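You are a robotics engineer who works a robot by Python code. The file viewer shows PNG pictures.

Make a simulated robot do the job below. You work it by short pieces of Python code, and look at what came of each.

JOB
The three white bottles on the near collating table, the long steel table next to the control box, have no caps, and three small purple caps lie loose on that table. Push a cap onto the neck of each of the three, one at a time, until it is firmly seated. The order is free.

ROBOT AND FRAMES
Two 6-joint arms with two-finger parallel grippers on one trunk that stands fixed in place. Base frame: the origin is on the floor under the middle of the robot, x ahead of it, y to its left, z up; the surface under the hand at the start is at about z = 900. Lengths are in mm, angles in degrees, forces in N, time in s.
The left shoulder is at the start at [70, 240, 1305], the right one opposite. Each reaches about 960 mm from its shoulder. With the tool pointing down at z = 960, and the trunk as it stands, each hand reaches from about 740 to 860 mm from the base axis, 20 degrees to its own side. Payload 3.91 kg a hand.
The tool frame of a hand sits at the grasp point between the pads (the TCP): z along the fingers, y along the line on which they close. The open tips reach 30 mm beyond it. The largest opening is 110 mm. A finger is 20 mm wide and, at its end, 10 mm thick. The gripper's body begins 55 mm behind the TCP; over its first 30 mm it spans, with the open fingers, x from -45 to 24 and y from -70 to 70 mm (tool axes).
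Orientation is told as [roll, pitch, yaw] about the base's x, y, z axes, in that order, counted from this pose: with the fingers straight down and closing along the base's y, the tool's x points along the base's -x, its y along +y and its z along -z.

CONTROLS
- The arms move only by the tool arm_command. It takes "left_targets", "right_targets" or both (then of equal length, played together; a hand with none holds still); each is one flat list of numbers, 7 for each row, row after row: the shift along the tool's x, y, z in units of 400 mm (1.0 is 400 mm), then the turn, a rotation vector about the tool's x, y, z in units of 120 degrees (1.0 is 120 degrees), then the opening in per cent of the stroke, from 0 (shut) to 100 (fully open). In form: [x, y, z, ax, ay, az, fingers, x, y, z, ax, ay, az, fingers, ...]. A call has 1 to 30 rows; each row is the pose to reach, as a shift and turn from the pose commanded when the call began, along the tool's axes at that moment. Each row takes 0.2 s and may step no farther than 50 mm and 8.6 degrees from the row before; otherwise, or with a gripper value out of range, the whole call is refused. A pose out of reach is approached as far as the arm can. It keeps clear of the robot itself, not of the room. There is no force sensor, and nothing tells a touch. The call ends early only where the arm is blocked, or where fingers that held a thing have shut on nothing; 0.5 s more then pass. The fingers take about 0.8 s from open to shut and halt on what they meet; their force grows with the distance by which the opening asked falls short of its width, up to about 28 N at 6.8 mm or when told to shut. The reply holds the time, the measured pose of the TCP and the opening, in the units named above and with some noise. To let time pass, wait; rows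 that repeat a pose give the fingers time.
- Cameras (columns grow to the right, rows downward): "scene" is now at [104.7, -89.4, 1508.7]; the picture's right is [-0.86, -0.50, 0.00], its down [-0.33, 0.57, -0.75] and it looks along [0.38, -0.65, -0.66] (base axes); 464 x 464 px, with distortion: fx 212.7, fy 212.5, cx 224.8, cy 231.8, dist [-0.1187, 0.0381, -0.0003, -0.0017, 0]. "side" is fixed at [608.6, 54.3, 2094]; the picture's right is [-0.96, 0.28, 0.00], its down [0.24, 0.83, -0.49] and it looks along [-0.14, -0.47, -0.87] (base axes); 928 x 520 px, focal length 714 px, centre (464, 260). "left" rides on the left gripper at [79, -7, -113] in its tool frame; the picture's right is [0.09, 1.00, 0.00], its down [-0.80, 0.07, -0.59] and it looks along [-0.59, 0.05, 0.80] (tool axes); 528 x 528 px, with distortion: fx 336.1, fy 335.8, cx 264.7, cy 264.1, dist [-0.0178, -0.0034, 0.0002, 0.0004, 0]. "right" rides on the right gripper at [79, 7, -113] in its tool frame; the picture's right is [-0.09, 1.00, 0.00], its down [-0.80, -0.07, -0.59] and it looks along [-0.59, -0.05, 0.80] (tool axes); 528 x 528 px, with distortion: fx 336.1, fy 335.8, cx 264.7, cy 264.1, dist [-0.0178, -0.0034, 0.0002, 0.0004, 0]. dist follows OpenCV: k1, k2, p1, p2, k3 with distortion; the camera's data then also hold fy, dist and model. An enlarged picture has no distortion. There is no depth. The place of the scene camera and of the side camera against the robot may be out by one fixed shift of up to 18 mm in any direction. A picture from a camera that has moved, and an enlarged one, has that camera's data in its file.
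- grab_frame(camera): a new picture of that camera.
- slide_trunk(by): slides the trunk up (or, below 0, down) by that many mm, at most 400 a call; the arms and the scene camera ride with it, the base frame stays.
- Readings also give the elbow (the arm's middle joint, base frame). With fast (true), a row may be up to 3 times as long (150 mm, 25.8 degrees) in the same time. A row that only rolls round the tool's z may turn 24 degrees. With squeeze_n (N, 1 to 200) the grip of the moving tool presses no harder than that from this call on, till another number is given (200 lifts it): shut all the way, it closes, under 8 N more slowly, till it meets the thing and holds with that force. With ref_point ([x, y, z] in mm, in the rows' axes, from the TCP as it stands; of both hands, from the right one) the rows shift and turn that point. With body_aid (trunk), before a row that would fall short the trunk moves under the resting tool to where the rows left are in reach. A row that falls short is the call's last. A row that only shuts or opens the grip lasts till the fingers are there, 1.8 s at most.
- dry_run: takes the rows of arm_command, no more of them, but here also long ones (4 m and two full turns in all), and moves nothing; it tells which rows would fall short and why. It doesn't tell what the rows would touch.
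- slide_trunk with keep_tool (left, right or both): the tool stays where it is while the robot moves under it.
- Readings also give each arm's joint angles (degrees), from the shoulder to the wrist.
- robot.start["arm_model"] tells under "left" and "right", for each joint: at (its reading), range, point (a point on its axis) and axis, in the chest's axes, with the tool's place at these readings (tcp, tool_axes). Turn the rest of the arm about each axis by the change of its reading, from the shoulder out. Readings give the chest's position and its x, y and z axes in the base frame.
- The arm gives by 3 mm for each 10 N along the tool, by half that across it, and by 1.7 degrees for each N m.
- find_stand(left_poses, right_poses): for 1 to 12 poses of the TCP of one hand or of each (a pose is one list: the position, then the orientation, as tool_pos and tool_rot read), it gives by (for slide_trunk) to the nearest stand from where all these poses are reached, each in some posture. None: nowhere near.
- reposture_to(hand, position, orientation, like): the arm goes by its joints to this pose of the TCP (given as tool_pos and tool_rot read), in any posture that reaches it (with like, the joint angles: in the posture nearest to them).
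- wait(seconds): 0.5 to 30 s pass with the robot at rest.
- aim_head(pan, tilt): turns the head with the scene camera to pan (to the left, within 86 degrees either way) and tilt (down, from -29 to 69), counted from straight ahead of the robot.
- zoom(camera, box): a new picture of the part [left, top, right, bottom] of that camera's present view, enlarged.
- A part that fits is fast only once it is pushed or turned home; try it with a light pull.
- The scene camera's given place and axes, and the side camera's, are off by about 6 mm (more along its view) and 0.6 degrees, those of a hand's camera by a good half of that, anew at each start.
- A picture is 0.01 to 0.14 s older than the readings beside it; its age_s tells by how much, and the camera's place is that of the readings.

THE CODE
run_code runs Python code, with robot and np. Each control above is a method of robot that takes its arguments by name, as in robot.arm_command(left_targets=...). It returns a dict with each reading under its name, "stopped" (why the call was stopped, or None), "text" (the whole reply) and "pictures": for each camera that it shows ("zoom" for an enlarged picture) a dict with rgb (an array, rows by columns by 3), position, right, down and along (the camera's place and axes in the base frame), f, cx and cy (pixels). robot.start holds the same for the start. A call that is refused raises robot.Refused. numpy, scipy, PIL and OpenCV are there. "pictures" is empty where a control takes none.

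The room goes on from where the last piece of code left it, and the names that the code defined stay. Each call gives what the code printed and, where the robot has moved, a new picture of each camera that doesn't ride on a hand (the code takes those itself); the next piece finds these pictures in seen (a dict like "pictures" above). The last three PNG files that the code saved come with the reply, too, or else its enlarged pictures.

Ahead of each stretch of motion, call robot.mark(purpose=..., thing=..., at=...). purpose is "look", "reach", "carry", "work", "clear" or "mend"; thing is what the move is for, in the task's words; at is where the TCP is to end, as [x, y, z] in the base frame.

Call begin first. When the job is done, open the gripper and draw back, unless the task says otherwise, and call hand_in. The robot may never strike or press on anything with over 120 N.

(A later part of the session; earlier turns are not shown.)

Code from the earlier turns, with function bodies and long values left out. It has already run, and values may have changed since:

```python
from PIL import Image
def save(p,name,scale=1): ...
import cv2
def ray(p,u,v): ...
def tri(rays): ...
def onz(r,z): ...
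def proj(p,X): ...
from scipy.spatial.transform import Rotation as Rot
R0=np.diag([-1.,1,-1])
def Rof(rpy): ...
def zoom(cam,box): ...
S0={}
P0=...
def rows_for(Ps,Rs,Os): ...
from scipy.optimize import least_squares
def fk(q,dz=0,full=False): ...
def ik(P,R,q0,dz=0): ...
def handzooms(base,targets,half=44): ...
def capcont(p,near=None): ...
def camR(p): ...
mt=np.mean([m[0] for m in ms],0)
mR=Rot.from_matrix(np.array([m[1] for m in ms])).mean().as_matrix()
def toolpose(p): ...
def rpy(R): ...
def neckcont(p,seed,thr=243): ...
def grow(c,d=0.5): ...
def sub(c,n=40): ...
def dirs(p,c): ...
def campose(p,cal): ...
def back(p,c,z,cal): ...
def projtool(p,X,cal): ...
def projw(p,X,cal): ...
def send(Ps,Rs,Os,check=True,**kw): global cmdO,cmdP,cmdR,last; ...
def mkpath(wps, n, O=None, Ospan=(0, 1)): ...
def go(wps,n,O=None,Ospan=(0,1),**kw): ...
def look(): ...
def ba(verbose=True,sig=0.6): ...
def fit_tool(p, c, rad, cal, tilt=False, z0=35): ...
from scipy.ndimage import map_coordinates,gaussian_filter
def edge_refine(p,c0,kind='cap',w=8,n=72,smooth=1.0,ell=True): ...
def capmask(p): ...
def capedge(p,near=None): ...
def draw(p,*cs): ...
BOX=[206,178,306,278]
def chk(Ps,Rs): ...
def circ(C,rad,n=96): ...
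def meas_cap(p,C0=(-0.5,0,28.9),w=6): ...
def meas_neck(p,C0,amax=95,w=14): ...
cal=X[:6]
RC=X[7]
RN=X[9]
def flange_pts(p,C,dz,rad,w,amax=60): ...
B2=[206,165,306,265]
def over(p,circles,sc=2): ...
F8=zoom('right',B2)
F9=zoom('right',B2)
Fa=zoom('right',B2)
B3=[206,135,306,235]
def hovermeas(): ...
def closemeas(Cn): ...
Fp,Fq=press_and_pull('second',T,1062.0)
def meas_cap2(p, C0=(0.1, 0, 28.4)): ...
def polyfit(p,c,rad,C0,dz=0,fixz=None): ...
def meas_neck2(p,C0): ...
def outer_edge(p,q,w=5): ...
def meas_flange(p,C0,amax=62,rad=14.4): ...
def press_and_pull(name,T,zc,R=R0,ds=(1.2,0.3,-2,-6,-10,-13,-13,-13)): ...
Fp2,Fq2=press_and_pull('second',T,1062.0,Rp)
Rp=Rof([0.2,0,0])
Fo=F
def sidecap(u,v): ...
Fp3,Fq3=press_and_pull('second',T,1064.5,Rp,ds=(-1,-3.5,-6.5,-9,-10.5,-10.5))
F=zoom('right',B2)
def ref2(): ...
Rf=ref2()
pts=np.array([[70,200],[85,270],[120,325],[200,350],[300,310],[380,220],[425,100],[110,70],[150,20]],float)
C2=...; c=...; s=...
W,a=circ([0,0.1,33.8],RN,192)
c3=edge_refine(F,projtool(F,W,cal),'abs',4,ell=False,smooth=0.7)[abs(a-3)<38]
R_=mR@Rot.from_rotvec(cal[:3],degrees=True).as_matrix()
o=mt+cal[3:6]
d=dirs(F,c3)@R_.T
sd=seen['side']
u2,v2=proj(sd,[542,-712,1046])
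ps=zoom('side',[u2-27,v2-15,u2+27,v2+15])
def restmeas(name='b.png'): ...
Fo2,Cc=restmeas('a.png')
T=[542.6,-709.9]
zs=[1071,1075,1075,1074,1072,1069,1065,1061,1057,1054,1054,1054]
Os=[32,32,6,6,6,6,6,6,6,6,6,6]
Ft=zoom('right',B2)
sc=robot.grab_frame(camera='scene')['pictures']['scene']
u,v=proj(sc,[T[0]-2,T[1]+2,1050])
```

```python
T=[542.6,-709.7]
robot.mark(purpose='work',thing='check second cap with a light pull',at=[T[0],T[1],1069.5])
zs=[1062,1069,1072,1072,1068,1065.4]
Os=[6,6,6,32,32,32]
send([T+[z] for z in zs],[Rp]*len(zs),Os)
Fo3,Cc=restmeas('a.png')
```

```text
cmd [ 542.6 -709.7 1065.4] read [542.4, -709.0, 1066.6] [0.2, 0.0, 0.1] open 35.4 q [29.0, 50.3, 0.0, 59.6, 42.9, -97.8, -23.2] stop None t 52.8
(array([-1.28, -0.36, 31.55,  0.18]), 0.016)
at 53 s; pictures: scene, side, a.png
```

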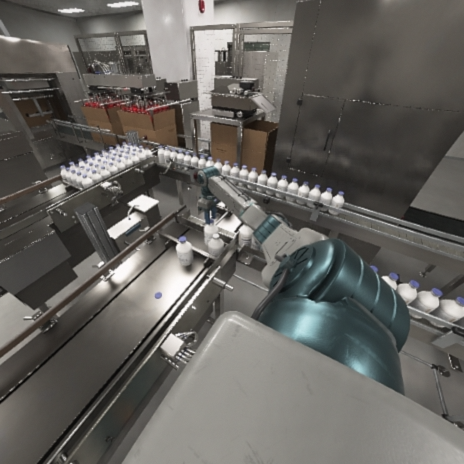

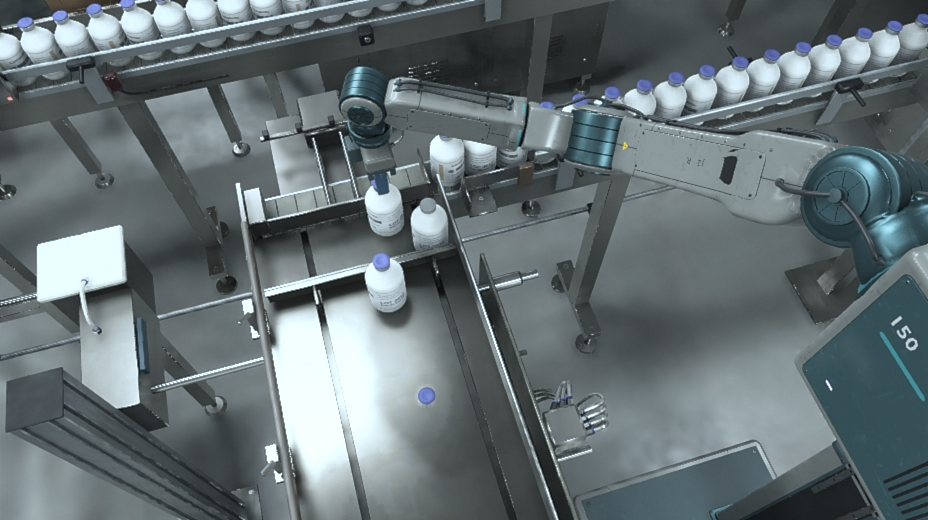

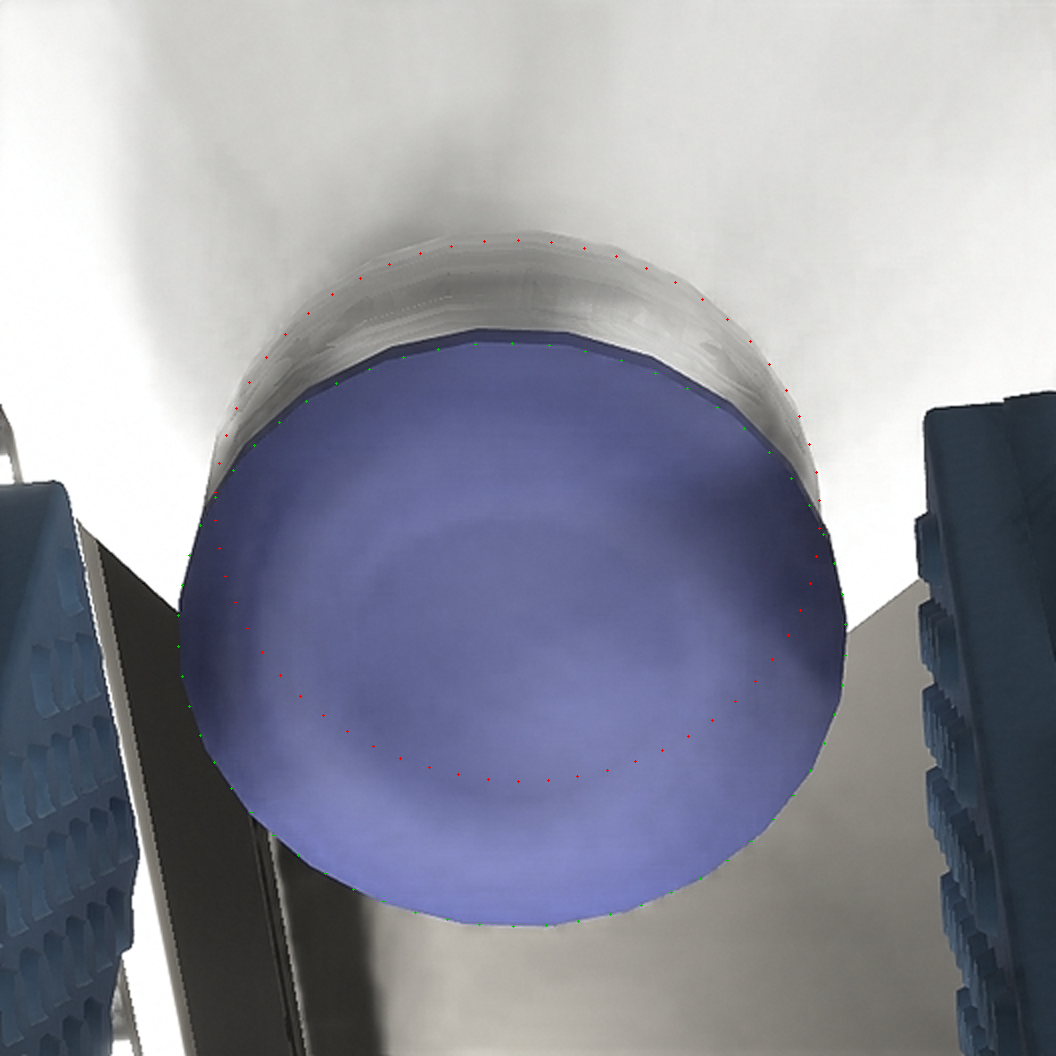

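```python
T=[543.3,-709.9]
send([T+[1064.2]]*2,[Rp]*2,[32,0],check=False,squeeze_n=15)
def pullcheck(T,z,R):
    Fp=zoom('right',B2);a=meas_cap2(Fp,[-0.5,-0.1,29.7]);a=meas_cap2(Fp,a[0][:3]);print(a)
    sc=robot.grab_frame(camera='scene')['pictures']['scene'];u,v=proj(sc,[T[0]-2,T[1]+2,1030]);bx=[u-22,v-22,u+22,v+22];s1=zoom('scene',bx)
    if a[0][2]>28.9:
        send([T+[z+d] for d in (2,4,5)],[R]*3,[0]*3)
    Fq=zoom('right',B2);s2=zoom('scene',bx);print(meas_cap2(Fq,a[0][:3]))
    cs=[(a[0][:3]+[0,0,12],14.4),(a[0][:3],RC)]
    Image.fromarray(np.hstack([over(Fp,cs),over(Fq,cs)])).resize((1584,792),Image.LANCZOS).save('a.png')
    Image.fromarray(np.hstack([s1['rgb'],s2['rgb']])).resize((1392,696),Image.BICUBIC).save('b.png')
    return Fp,Fq
Fp4,Fq4=pullcheck(T,1064.2,Rp)
```

```text
cmd [ 543.3 -709.9 1064.2] read [543.3, -709.0, 1064.9] [0.3, 0.1, 0.2] open 28.8 q [29.4, 50.0, 0.0, 59.1, 42.6, -97.9, -23.6] stop None t 54.1
(array([-0.62, -0.02, 29.06, 15.21]), 0.017)
cmd [ 543.3 -709.9 1069.2] read [544.0, -709.4, 1069.2] [0.3, 0.1, 0.2] open 28.8 q [29.7, 50.3, 0.0, 59.2, 42.7, -98.3, -23.6] stop None t 54.9
(array([-0.6 , -0.03, 29.02, 14.63]), 0.019)
at 55 s; pictures: scene, side, a.png, b.png
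```

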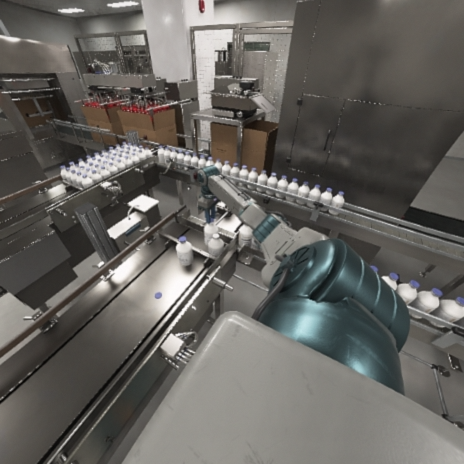

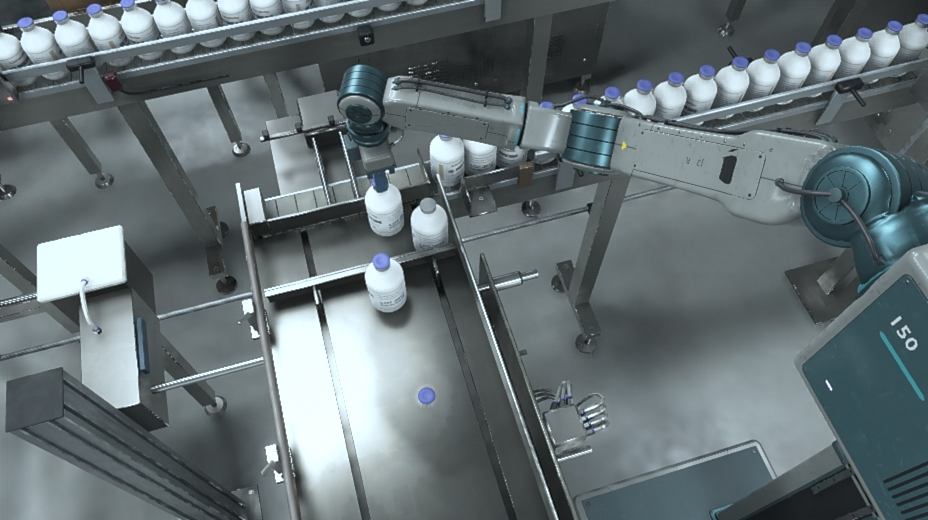

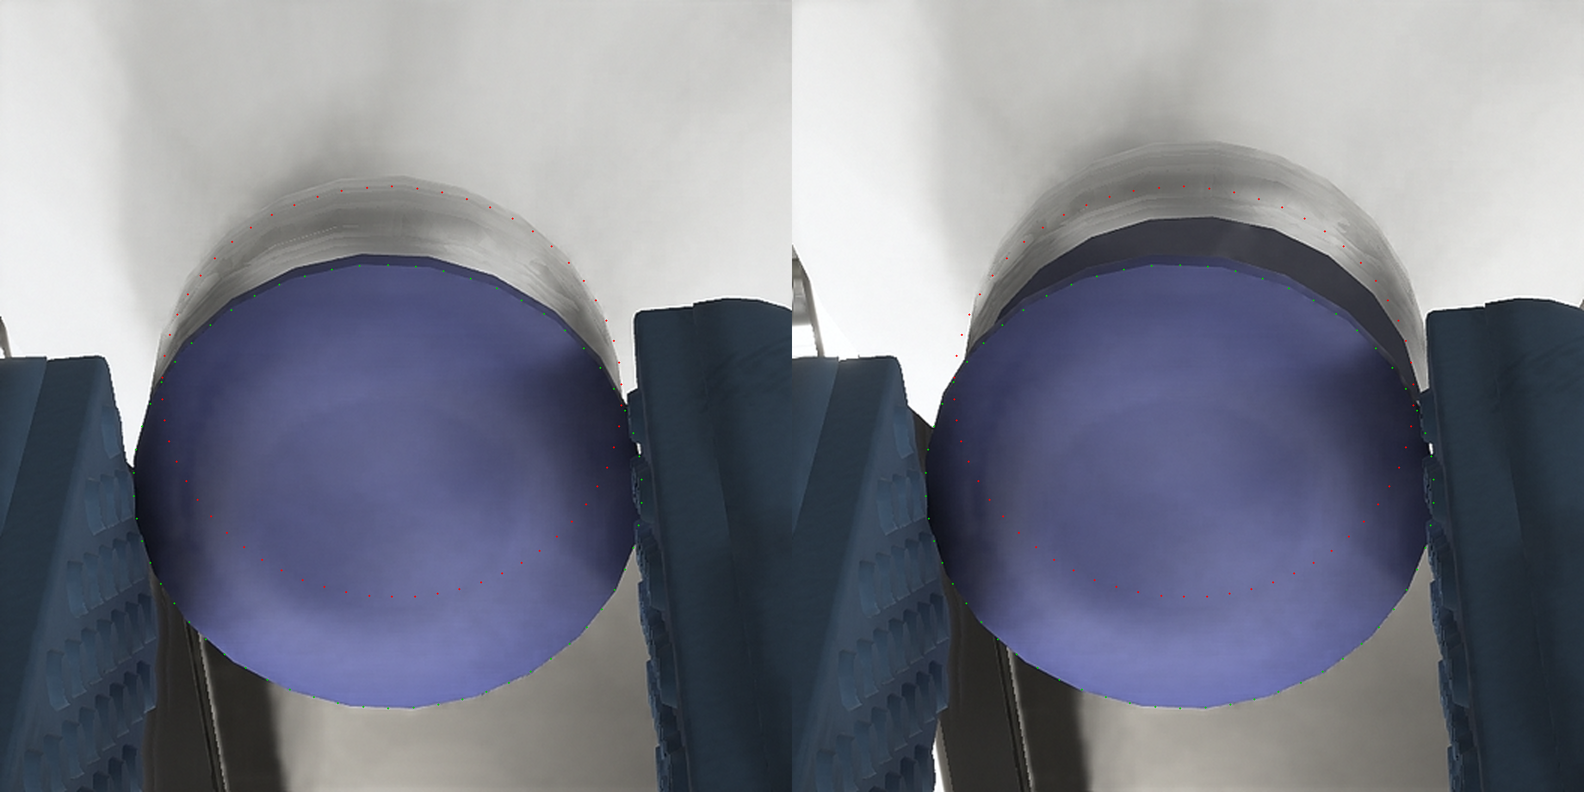

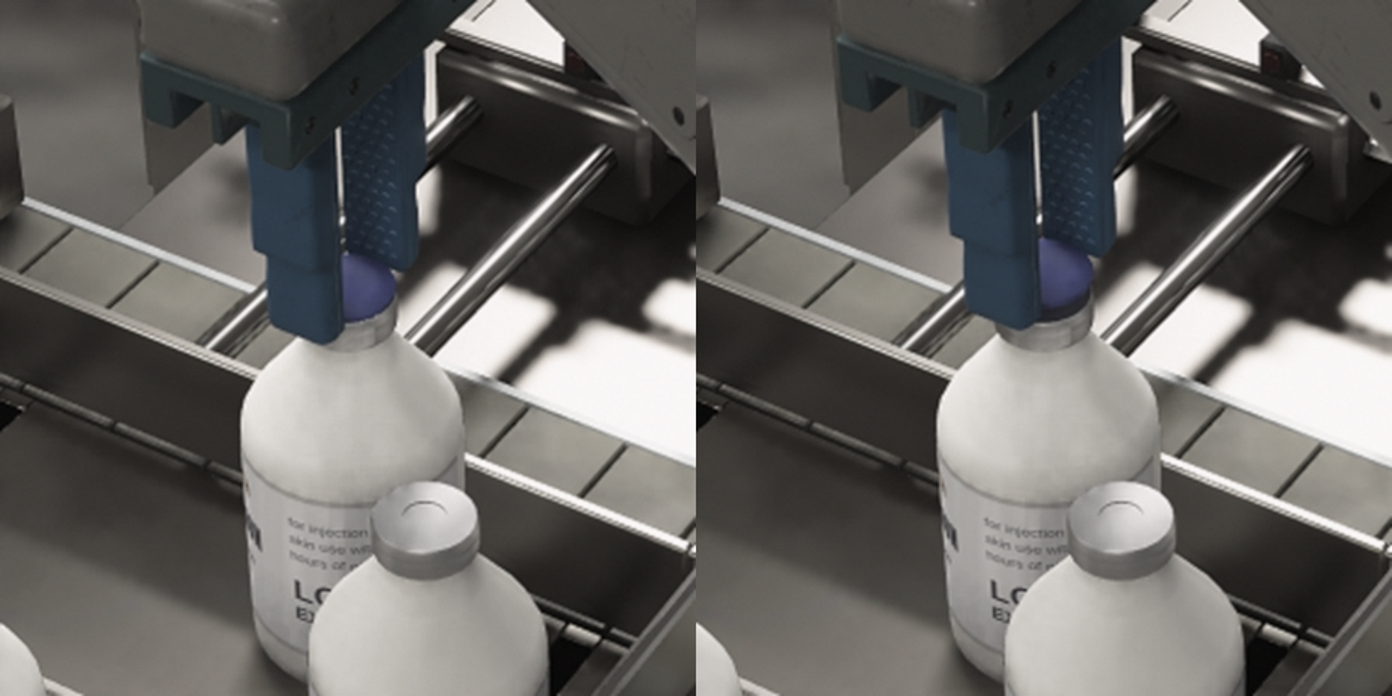

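```python
def rel(p,C0):
    a=meas_cap2(p,C0)[0];a=meas_cap2(p,a[:3])[0];z=a[2]+12
    R_=mR@Rot.from_rotvec(cal[:3],degrees=True).as_matrix();o=mt+cal[3:6]
    g=gaussian_filter(p['rgb'].astype(float).mean(2),0.8)
    best=[]
    an=np.radians(np.arange(-58,62,1.0))
    for ph in np.arange(0,15,1.5):
      rr=14.4*0.99715/np.cos(np.radians((np.degrees(an)-ph)%15-7.5))
      for dx in np.arange(-0.5,1.6,0.04):
        for dy in np.arange(-1,1,0.05):
            v=[]
            for e in (0.09,-0.09):
                q=projtool(p,np.c_[a[0]+dx+(rr+e)*np.cos(an),a[1]+dy+(rr+e)*np.sin(an),z+0*an],cal);v.append(map_coordinates(g,[q[:,1],q[:,0]],order=1))
            best.append((np.clip(v[0]-v[1],-10,14).mean(),dx,dy,ph))
    b=max(best);return a,np.array(b)
for nm,p,C0 in(('F8',F8,[0,-.1,28.8]),('F9',F9,[0,-.1,28.8]),('Fa',Fa,[0.1,-.1,27]),('Fp',Fp,[0,-.1,28.5]),('Fp2',Fp2,[0,-.1,28.5]),('Fo rest',Fo,[.16,.39,27.4]),('Fp3',Fp3,[-.5,-.1,29]),('Fo2 rest',Fo2,[.18,-.1,27.7]),('Fo3 after top',Fo3,[-1.28,-.36,31.5]),('Fp4',Fp4,[-.6,0,29])):
    print(nm,*rel(p,C0))
u,v=proj(robot.start['pictures']['side'],P0['3']);p=zoom('side',[u-77,v-43,u+77,v+43])
def reg(a,b,box):
    x0,y0,x1,y1=box;A=a['rgb'][y0:y1,x0:x1].mean(2).astype(np.float32);B=b['rgb'][y0:y1,x0:x1].mean(2).astype(np.float32)
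    A=A-gaussian_filter(A,4);B=B-gaussian_filter(B,4)
    cc,Wm=cv2.findTransformECC(A,B,np.eye(2,3,dtype=np.float32),cv2.MOTION_TRANSLATION);return round(cc,3),Wm[:,2]
print('label',reg(S0['side','3'],p,(420,440,590,515)),'background',reg(S0['side','3'],p,(100,230,330,400)))
```

```text
F8 [-0.11 -0.08 29.03  2.22] [ 8.68 -0.06  0.15 10.5 ]
F9 [ 0.05 -0.1  28.79  2.23] [ 8.49 -0.06  0.1  12.  ]
Fa [ 0.08 -0.09 27.07 17.22] [ 7.52  0.1  -0.15 13.5 ]
Fp [-0.04 -0.14 28.55 -0.36] [ 8.97  0.06 -0.1  10.5 ]
Fp2 [-0.3  -0.15 29.   -0.39] [8.85 0.38 0.2  9.  ]
Fo rest [ 0.16  0.39 27.43 -0.37] [ 7.84 -0.22  0.55  9.  ]
Fp3 [-0.7  -0.08 29.22 -0.3 ] [9.32 0.5  0.05 9.  ]
Fo2 rest [ 0.18 -0.1  27.71 14.8 ] [ 8.49  0.06 -0.6   9.  ]
Fo3 after top [-1.28 -0.36 31.55  0.2 ] [ 9.52  0.38 -0.1  10.5 ]
Fp4 [-0.62 -0.02 29.07  0.25] [ 9.38  0.54 -0.15  9.  ]
label (0.995, array([0.36, 0.5 ], dtype=float32)) background (0.998, array([0.01, 0.01], dtype=float32))
at 55 s; pictures: 248_zoom.png
```

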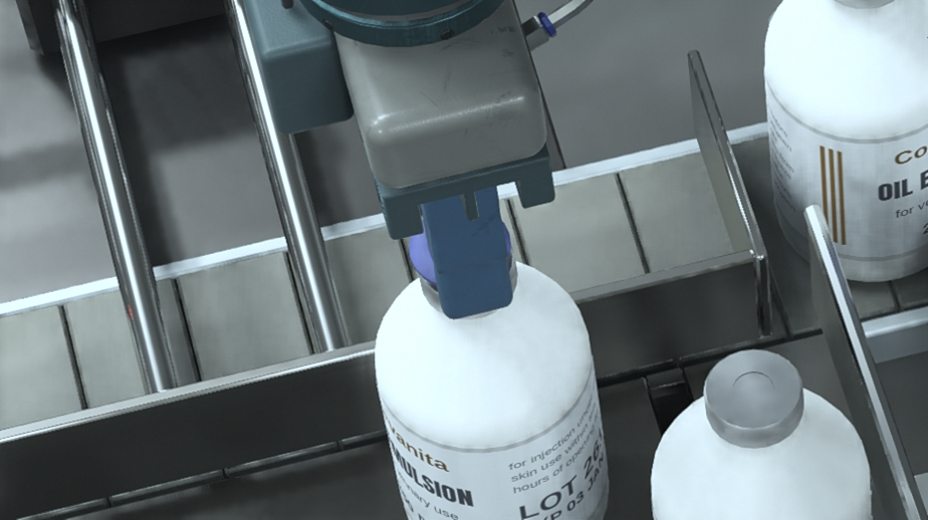

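```python
T=[472.8,-641.8]
pa=mkpath([[540,-707,1083],[508,-676,1094],T+[1088]],7)
m=chk(pa[0],pa[1]);print(np.array(pa[0]).round(0).tolist());assert m>-114
robot.mark(purpose='carry',thing='second purple cap to the bottle neck by the rail',at=[T[0],T[1],1064])
send(*pa)
def hovermeas2(C0):
    V=look();F=zoom('right',BOX);N=zoom('right',B3)
    Cc=meas_cap2(F,C0);Cc=meas_cap2(F,Cc[0][:3]);print('cap',Cc)
    Cn,s,cn=meas_neck(N,[0,-0.3,56],w=16);Cn,s,cn=meas_neck2(N,Cn);print('neck',Cn,s)
    Image.fromarray(np.hstack([F['rgb'],draw(N,cn)])).resize((1584,792),Image.BICUBIC).save('b.png');save(V,'a.png',1.5)
    return V,F,N,Cc[0],Cn
V,F,N,Cc,Cn=hovermeas2([-0.6,0,29])
```

```text
q6 [np.float64(-98.6), np.float64(-99.8), np.float64(-100.5), np.float64(-99.7), np.float64(-98.0), np.float64(-96.3), np.float64(-95.6)] maxstep 26.2
[[542.0, -709.0, 1075.0], [537.0, -705.0, 1086.0], [522.0, -690.0, 1092.0], [503.0, -671.0, 1094.0], [488.0, -656.0, 1092.0], [477.0, -646.0, 1090.0], [473.0, -642.0, 1088.0]]
cmd [ 472.8 -641.8 1088. ] read [472.2, -641.5, 1089.6] [-0.1, 0.1, 0.2] open 28.8 q [6.7, 62.5, 0.0, 86.7, 62.0, -95.1, -3.1] stop None t 56.6
tool by cam [ 473.38 -641.09 1087.05] [-0.04  0.07  0.26] err [ 0.58  0.71 -0.95]
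cap (array([-0.7 , -0.02, 29.08,  0.22]), 0.018)
neck [-0.73  0.39 56.85 15.17] 0.01
at 57 s; pictures: scene, side, b.png, a.png
```

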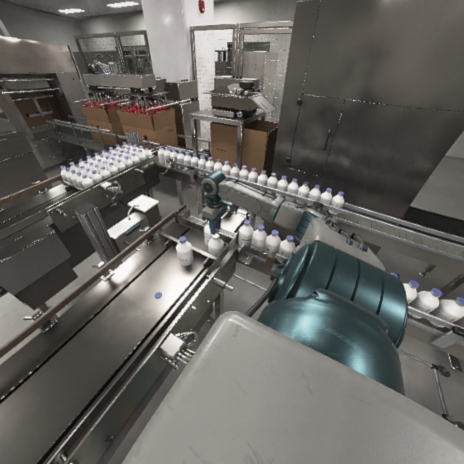

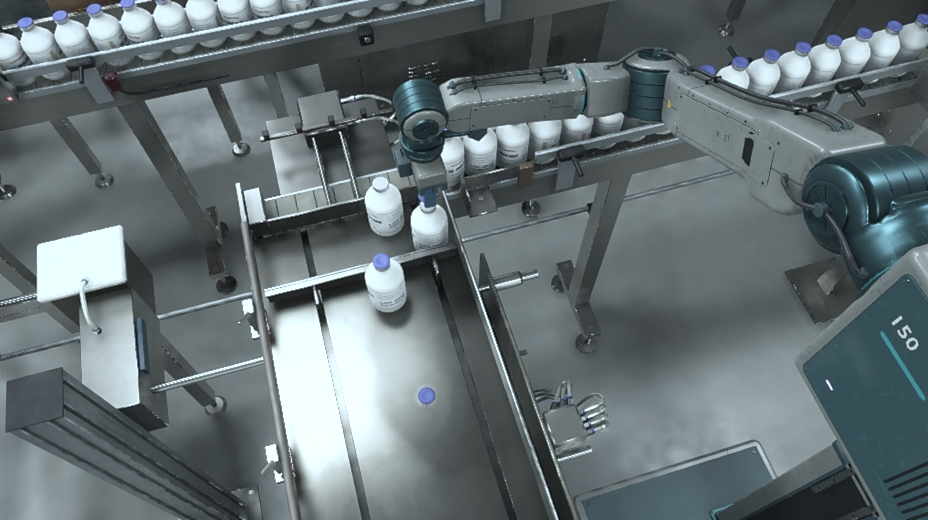

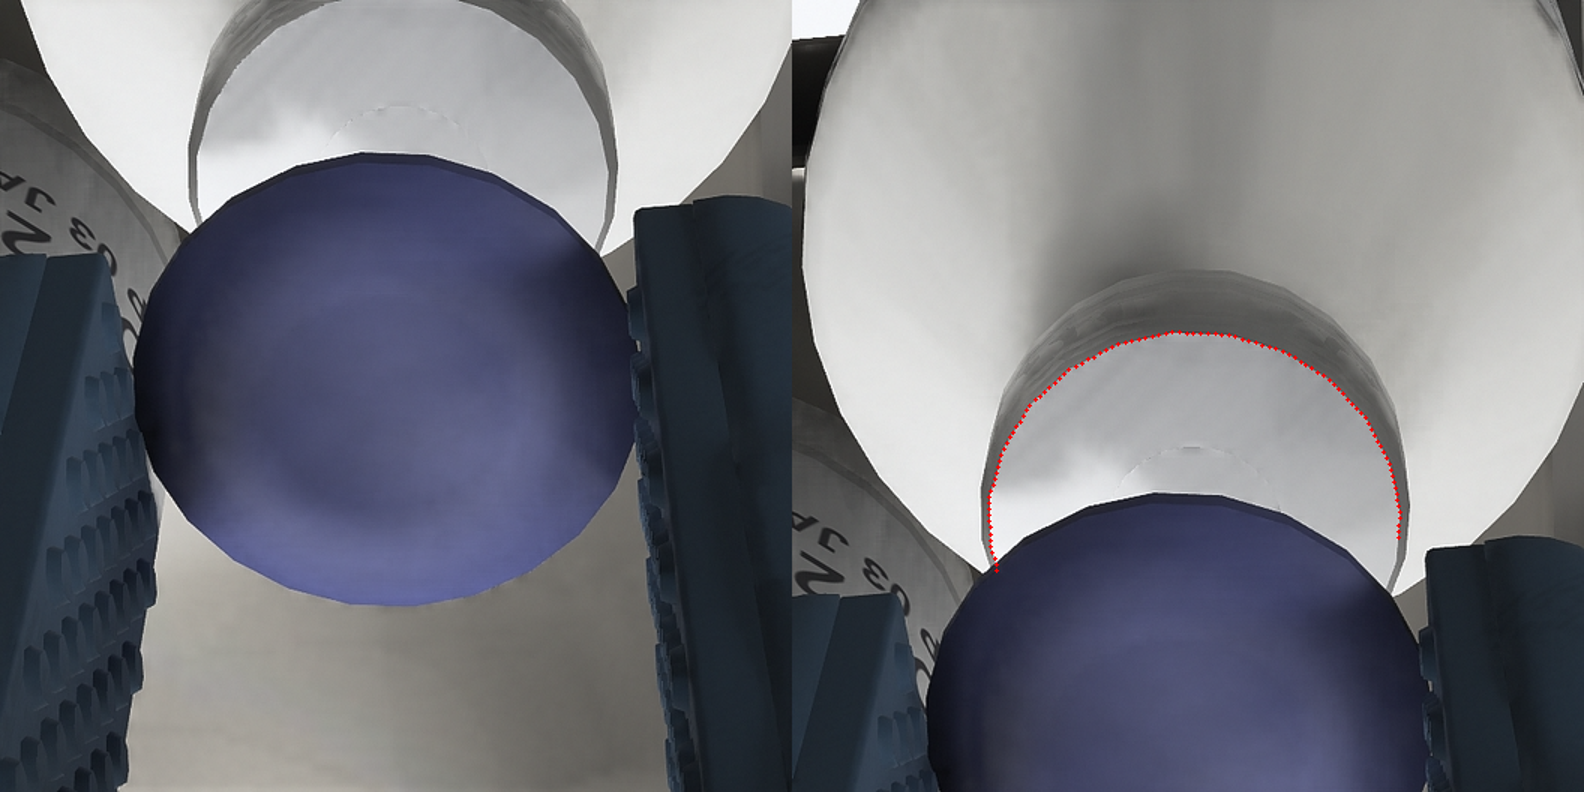

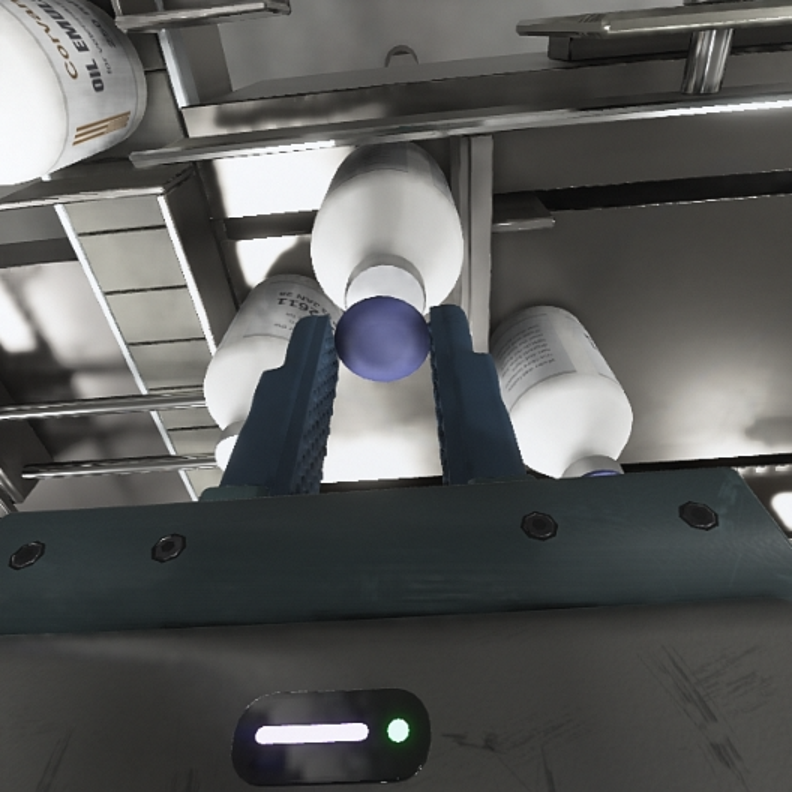

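```python
T=[472.8,-641.4]
go([T+[1075],T+[1065]],4)
Fe=closemeas([-0.7,0,33.8])
```

```text
cmd [ 472.8 -641.4 1065. ] read [472.3, -640.9, 1065.7] [-0.1, 0.2, 0.3] open 28.8 q [6.3, 60.2, 0.0, 85.1, 59.7, -93.8, -4.4] stop None t 57.7
tool by cam [ 473.95 -641.6  1065.16] [-0.12  0.15  0.39] err [ 1.15 -0.2   0.16]
cap [-0.39  0.07 28.64] 0.13 (array([-0.46,  0.1 , 28.81, -0.3 , -0.68]), 0.115)
at 58 s; pictures: scene, side, b.png, c.png
```

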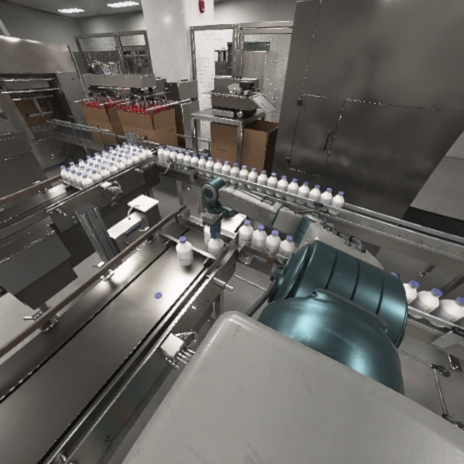

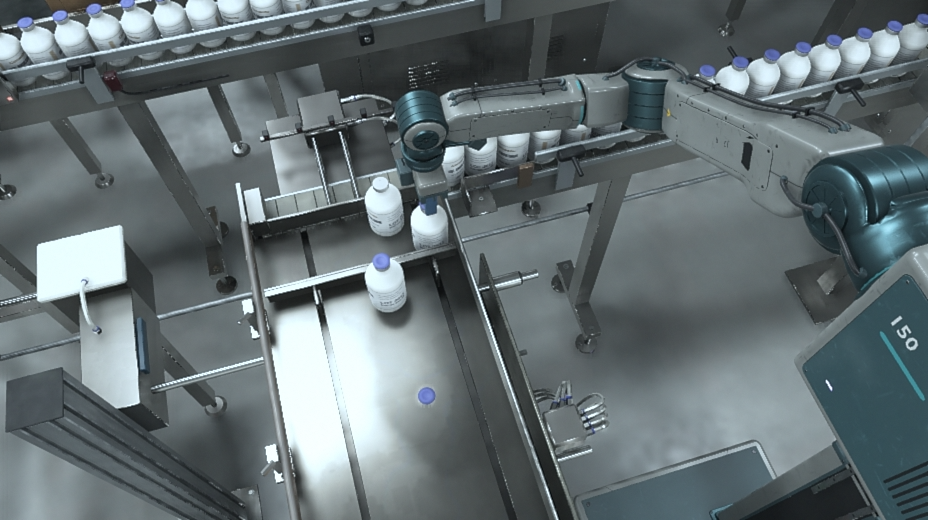

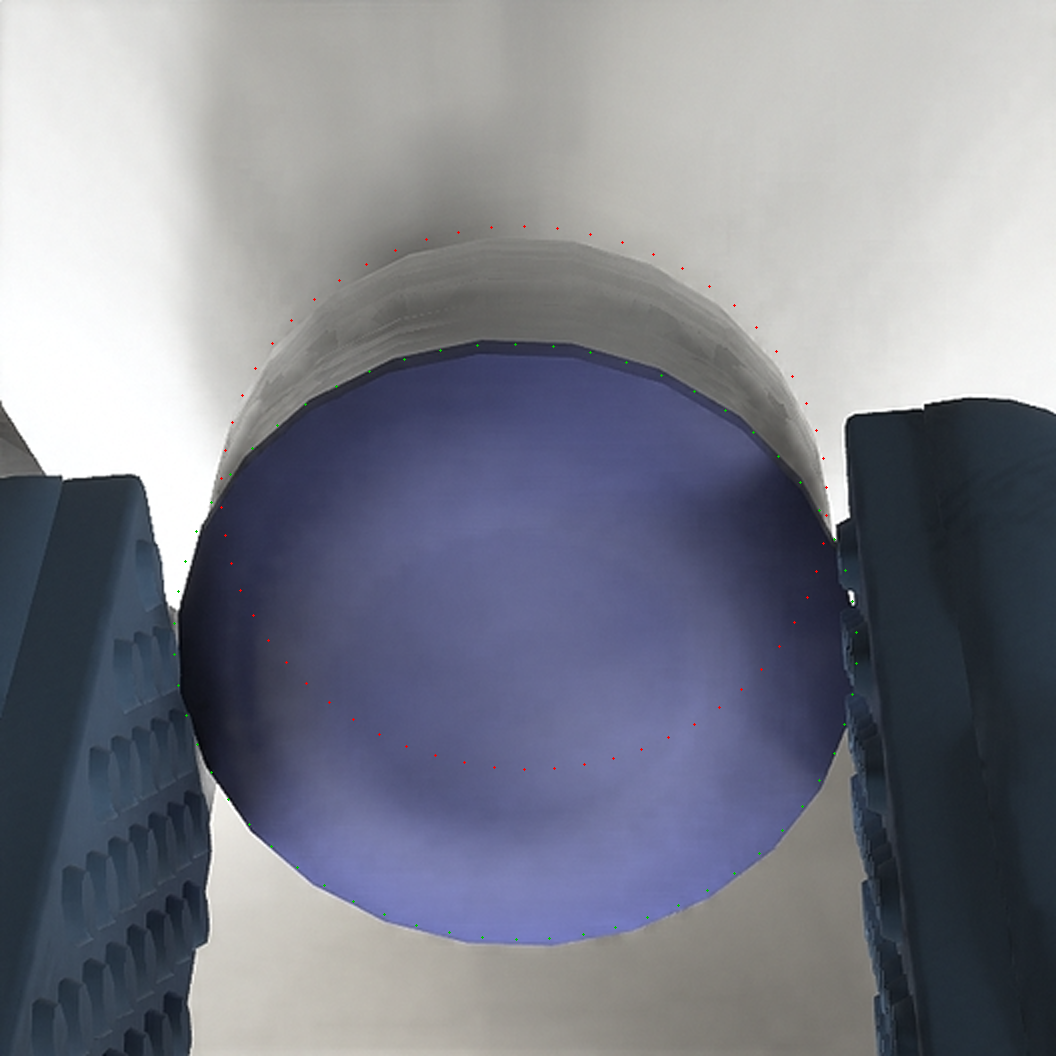

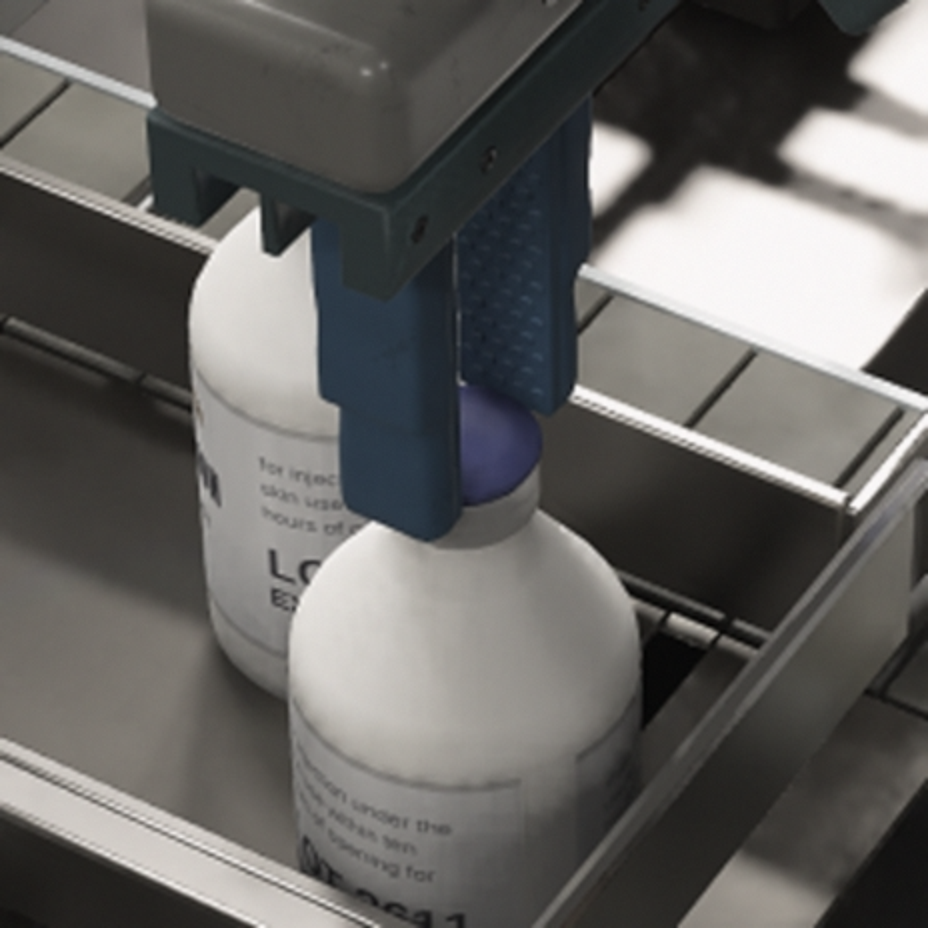

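```python
T=[472.8,-641.5]
Fp5,Fq5=press_and_pull('second',T,1063.0,R0,ds=(0,-2,-5,-8,-10,-10))
```

```text
cmd [ 472.8 -641.5 1053. ] read [471.8, -641.2, 1064.1] [-0.3, -0.3, 0.2] open 28.9 q [6.6, 59.7, 0.0, 84.5, 59.0, -93.4, -5.0] stop None t 59.0
tool by cam [ 473.38 -641.04 1062.86] [-0.36 -0.33  0.26] err [0.58 0.46 9.86]
(array([ 0.11, -0.  , 27.73,  4.59]), 0.061)
cmd [ 472.8 -641.5 1067.5] read [473.3, -641.5, 1065.9] [-0.1, 0.1, 0.2] open 28.9 q [6.3, 60.4, 0.0, 85.2, 59.9, -93.8, -4.3] stop None t 60.3
tool by cam [ 473.53 -641.42 1065.88] [-0.11  0.2   0.28] err [ 0.73  0.08 -1.62]
(array([ 0.22,  0.05, 27.55,  5.03]), 0.061)
at 60 s; pictures: scene, side, a.png, b.png
```

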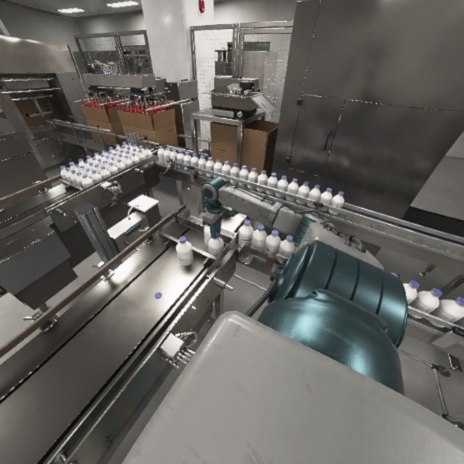

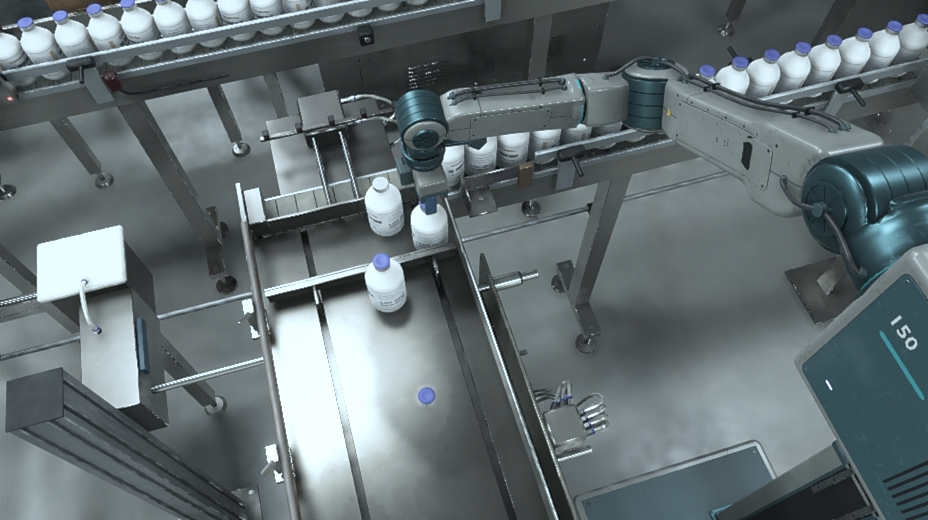

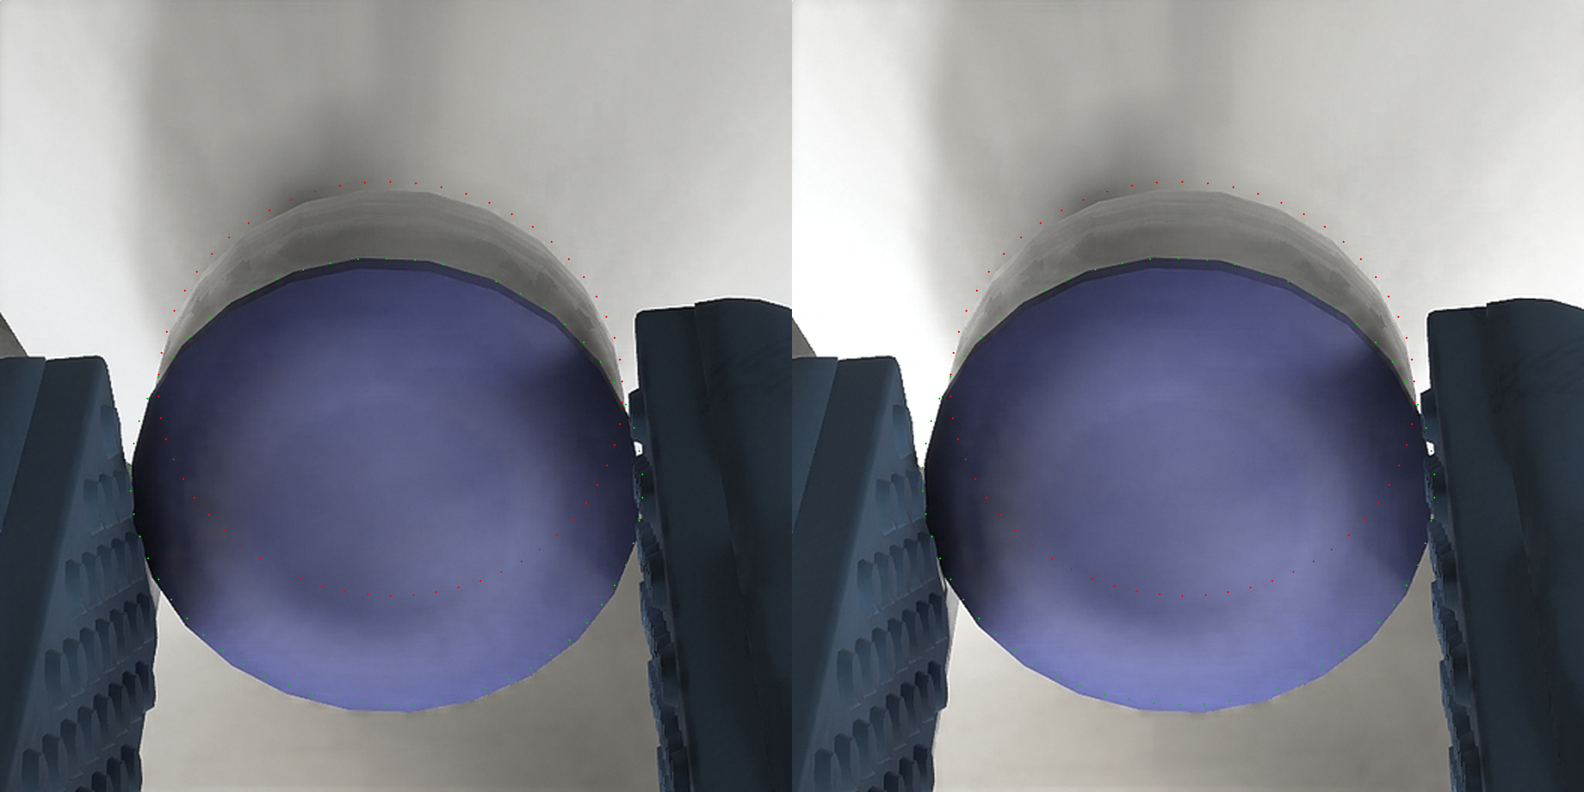

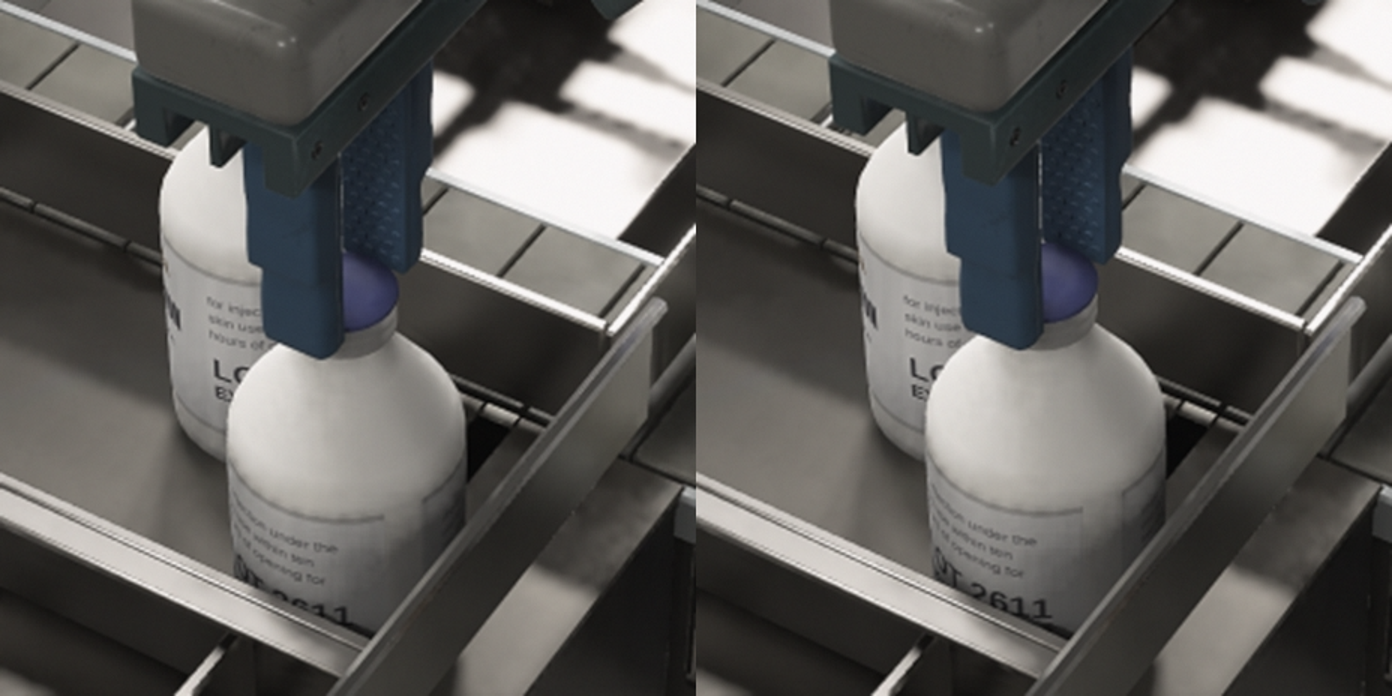

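```python
robot.mark(purpose='clear',thing='second capped bottle',at=[474,-639,1080])
send([T+[1065],T+[1063.3],T+[1063.3],T+[1063.3]],[R0]*4,[0,0,0,38])
Fr2,Cc=restmeas('a.png')
assert last['right_opening']>37
robot.mark(purpose='reach',thing='third purple cap',at=[560,-351,930])
pa=mkpath([[474,-639,1080],[490,-570,1086],[515,-480,1052],[548,-385,988],[559.5,-353,953],[559.9,-350.6,930]],15)
m=chk(pa[0],pa[1]);print(np.array(pa[0]).round(0).tolist());assert m>-114
send(*pa)
V=look();Fb=zoom('right',BOX);c=capedge(Fb)
print(fit_tool(Fb,c,RC,cal),fit_tool(Fb,c,RC,cal,True))
Image.fromarray(draw(Fb,c)).save('b.png')
```

```text
cmd [ 472.8 -641.5 1063.3] read [472.2, -641.3, 1063.2] [0.0, 0.1, 0.2] open 41.8 q [6.5, 59.9, 0.0, 84.8, 59.5, -93.9, -4.7] stop None t 61.8
(array([-0.11, -0.22, 28.23,  0.19]), 0.017)
q6 [np.float64(-94.5), np.float64(-95.4), np.float64(-96.7), np.float64(-99.7), np.float64(-103.5), np.float64(-106.7), np.float64(-108.9), np.float64(-110.3), np.float64(-110.6), np.float64(-109.7), np.float64(-108.1), np.float64(-106.1), np.float64(-103.9), np.float64(-102.1), np.float64(-101.5)] maxstep 39.9
[[473.0, -641.0, 1068.0], [474.0, -639.0, 1080.0], [477.0, -628.0, 1083.0], [483.0, -599.0, 1085.0], [492.0, -564.0, 1086.0], [500.0, -530.0, 1077.0], [510.0, -495.0, 1060.0], [521.0, -462.0, 1042.0], [532.0, -430.0, 1023.0], [542.0, -402.0, 1002.0], [551.0, -378.0, 982.0], [558.0, -358.0, 963.0], [560.0, -352.0, 947.0], [560.0, -351.0, 934.0], [560.0, -351.0, 930.0]]
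cmd [ 559.9 -350.6  930. ] read [560.6, -349.1, 931.0] [-0.1, 0.1, 0.2] open 41.8 q [16.5, 13.9, 0.0, 85.3, 13.5, -101.8, -1.3] stop None t 66.1
tool by cam [ 561.8  -349.69  929.93] [-0.12  0.17  0.32] err [ 1.9   0.91 -0.07]
(array([ 0.18, -0.52, 29.29]), 0.037) (array([ 0.11, -0.53, 29.43, -0.21,  0.06]), 0.035)
at 66 s; pictures: scene, side, a.png, b.png
```

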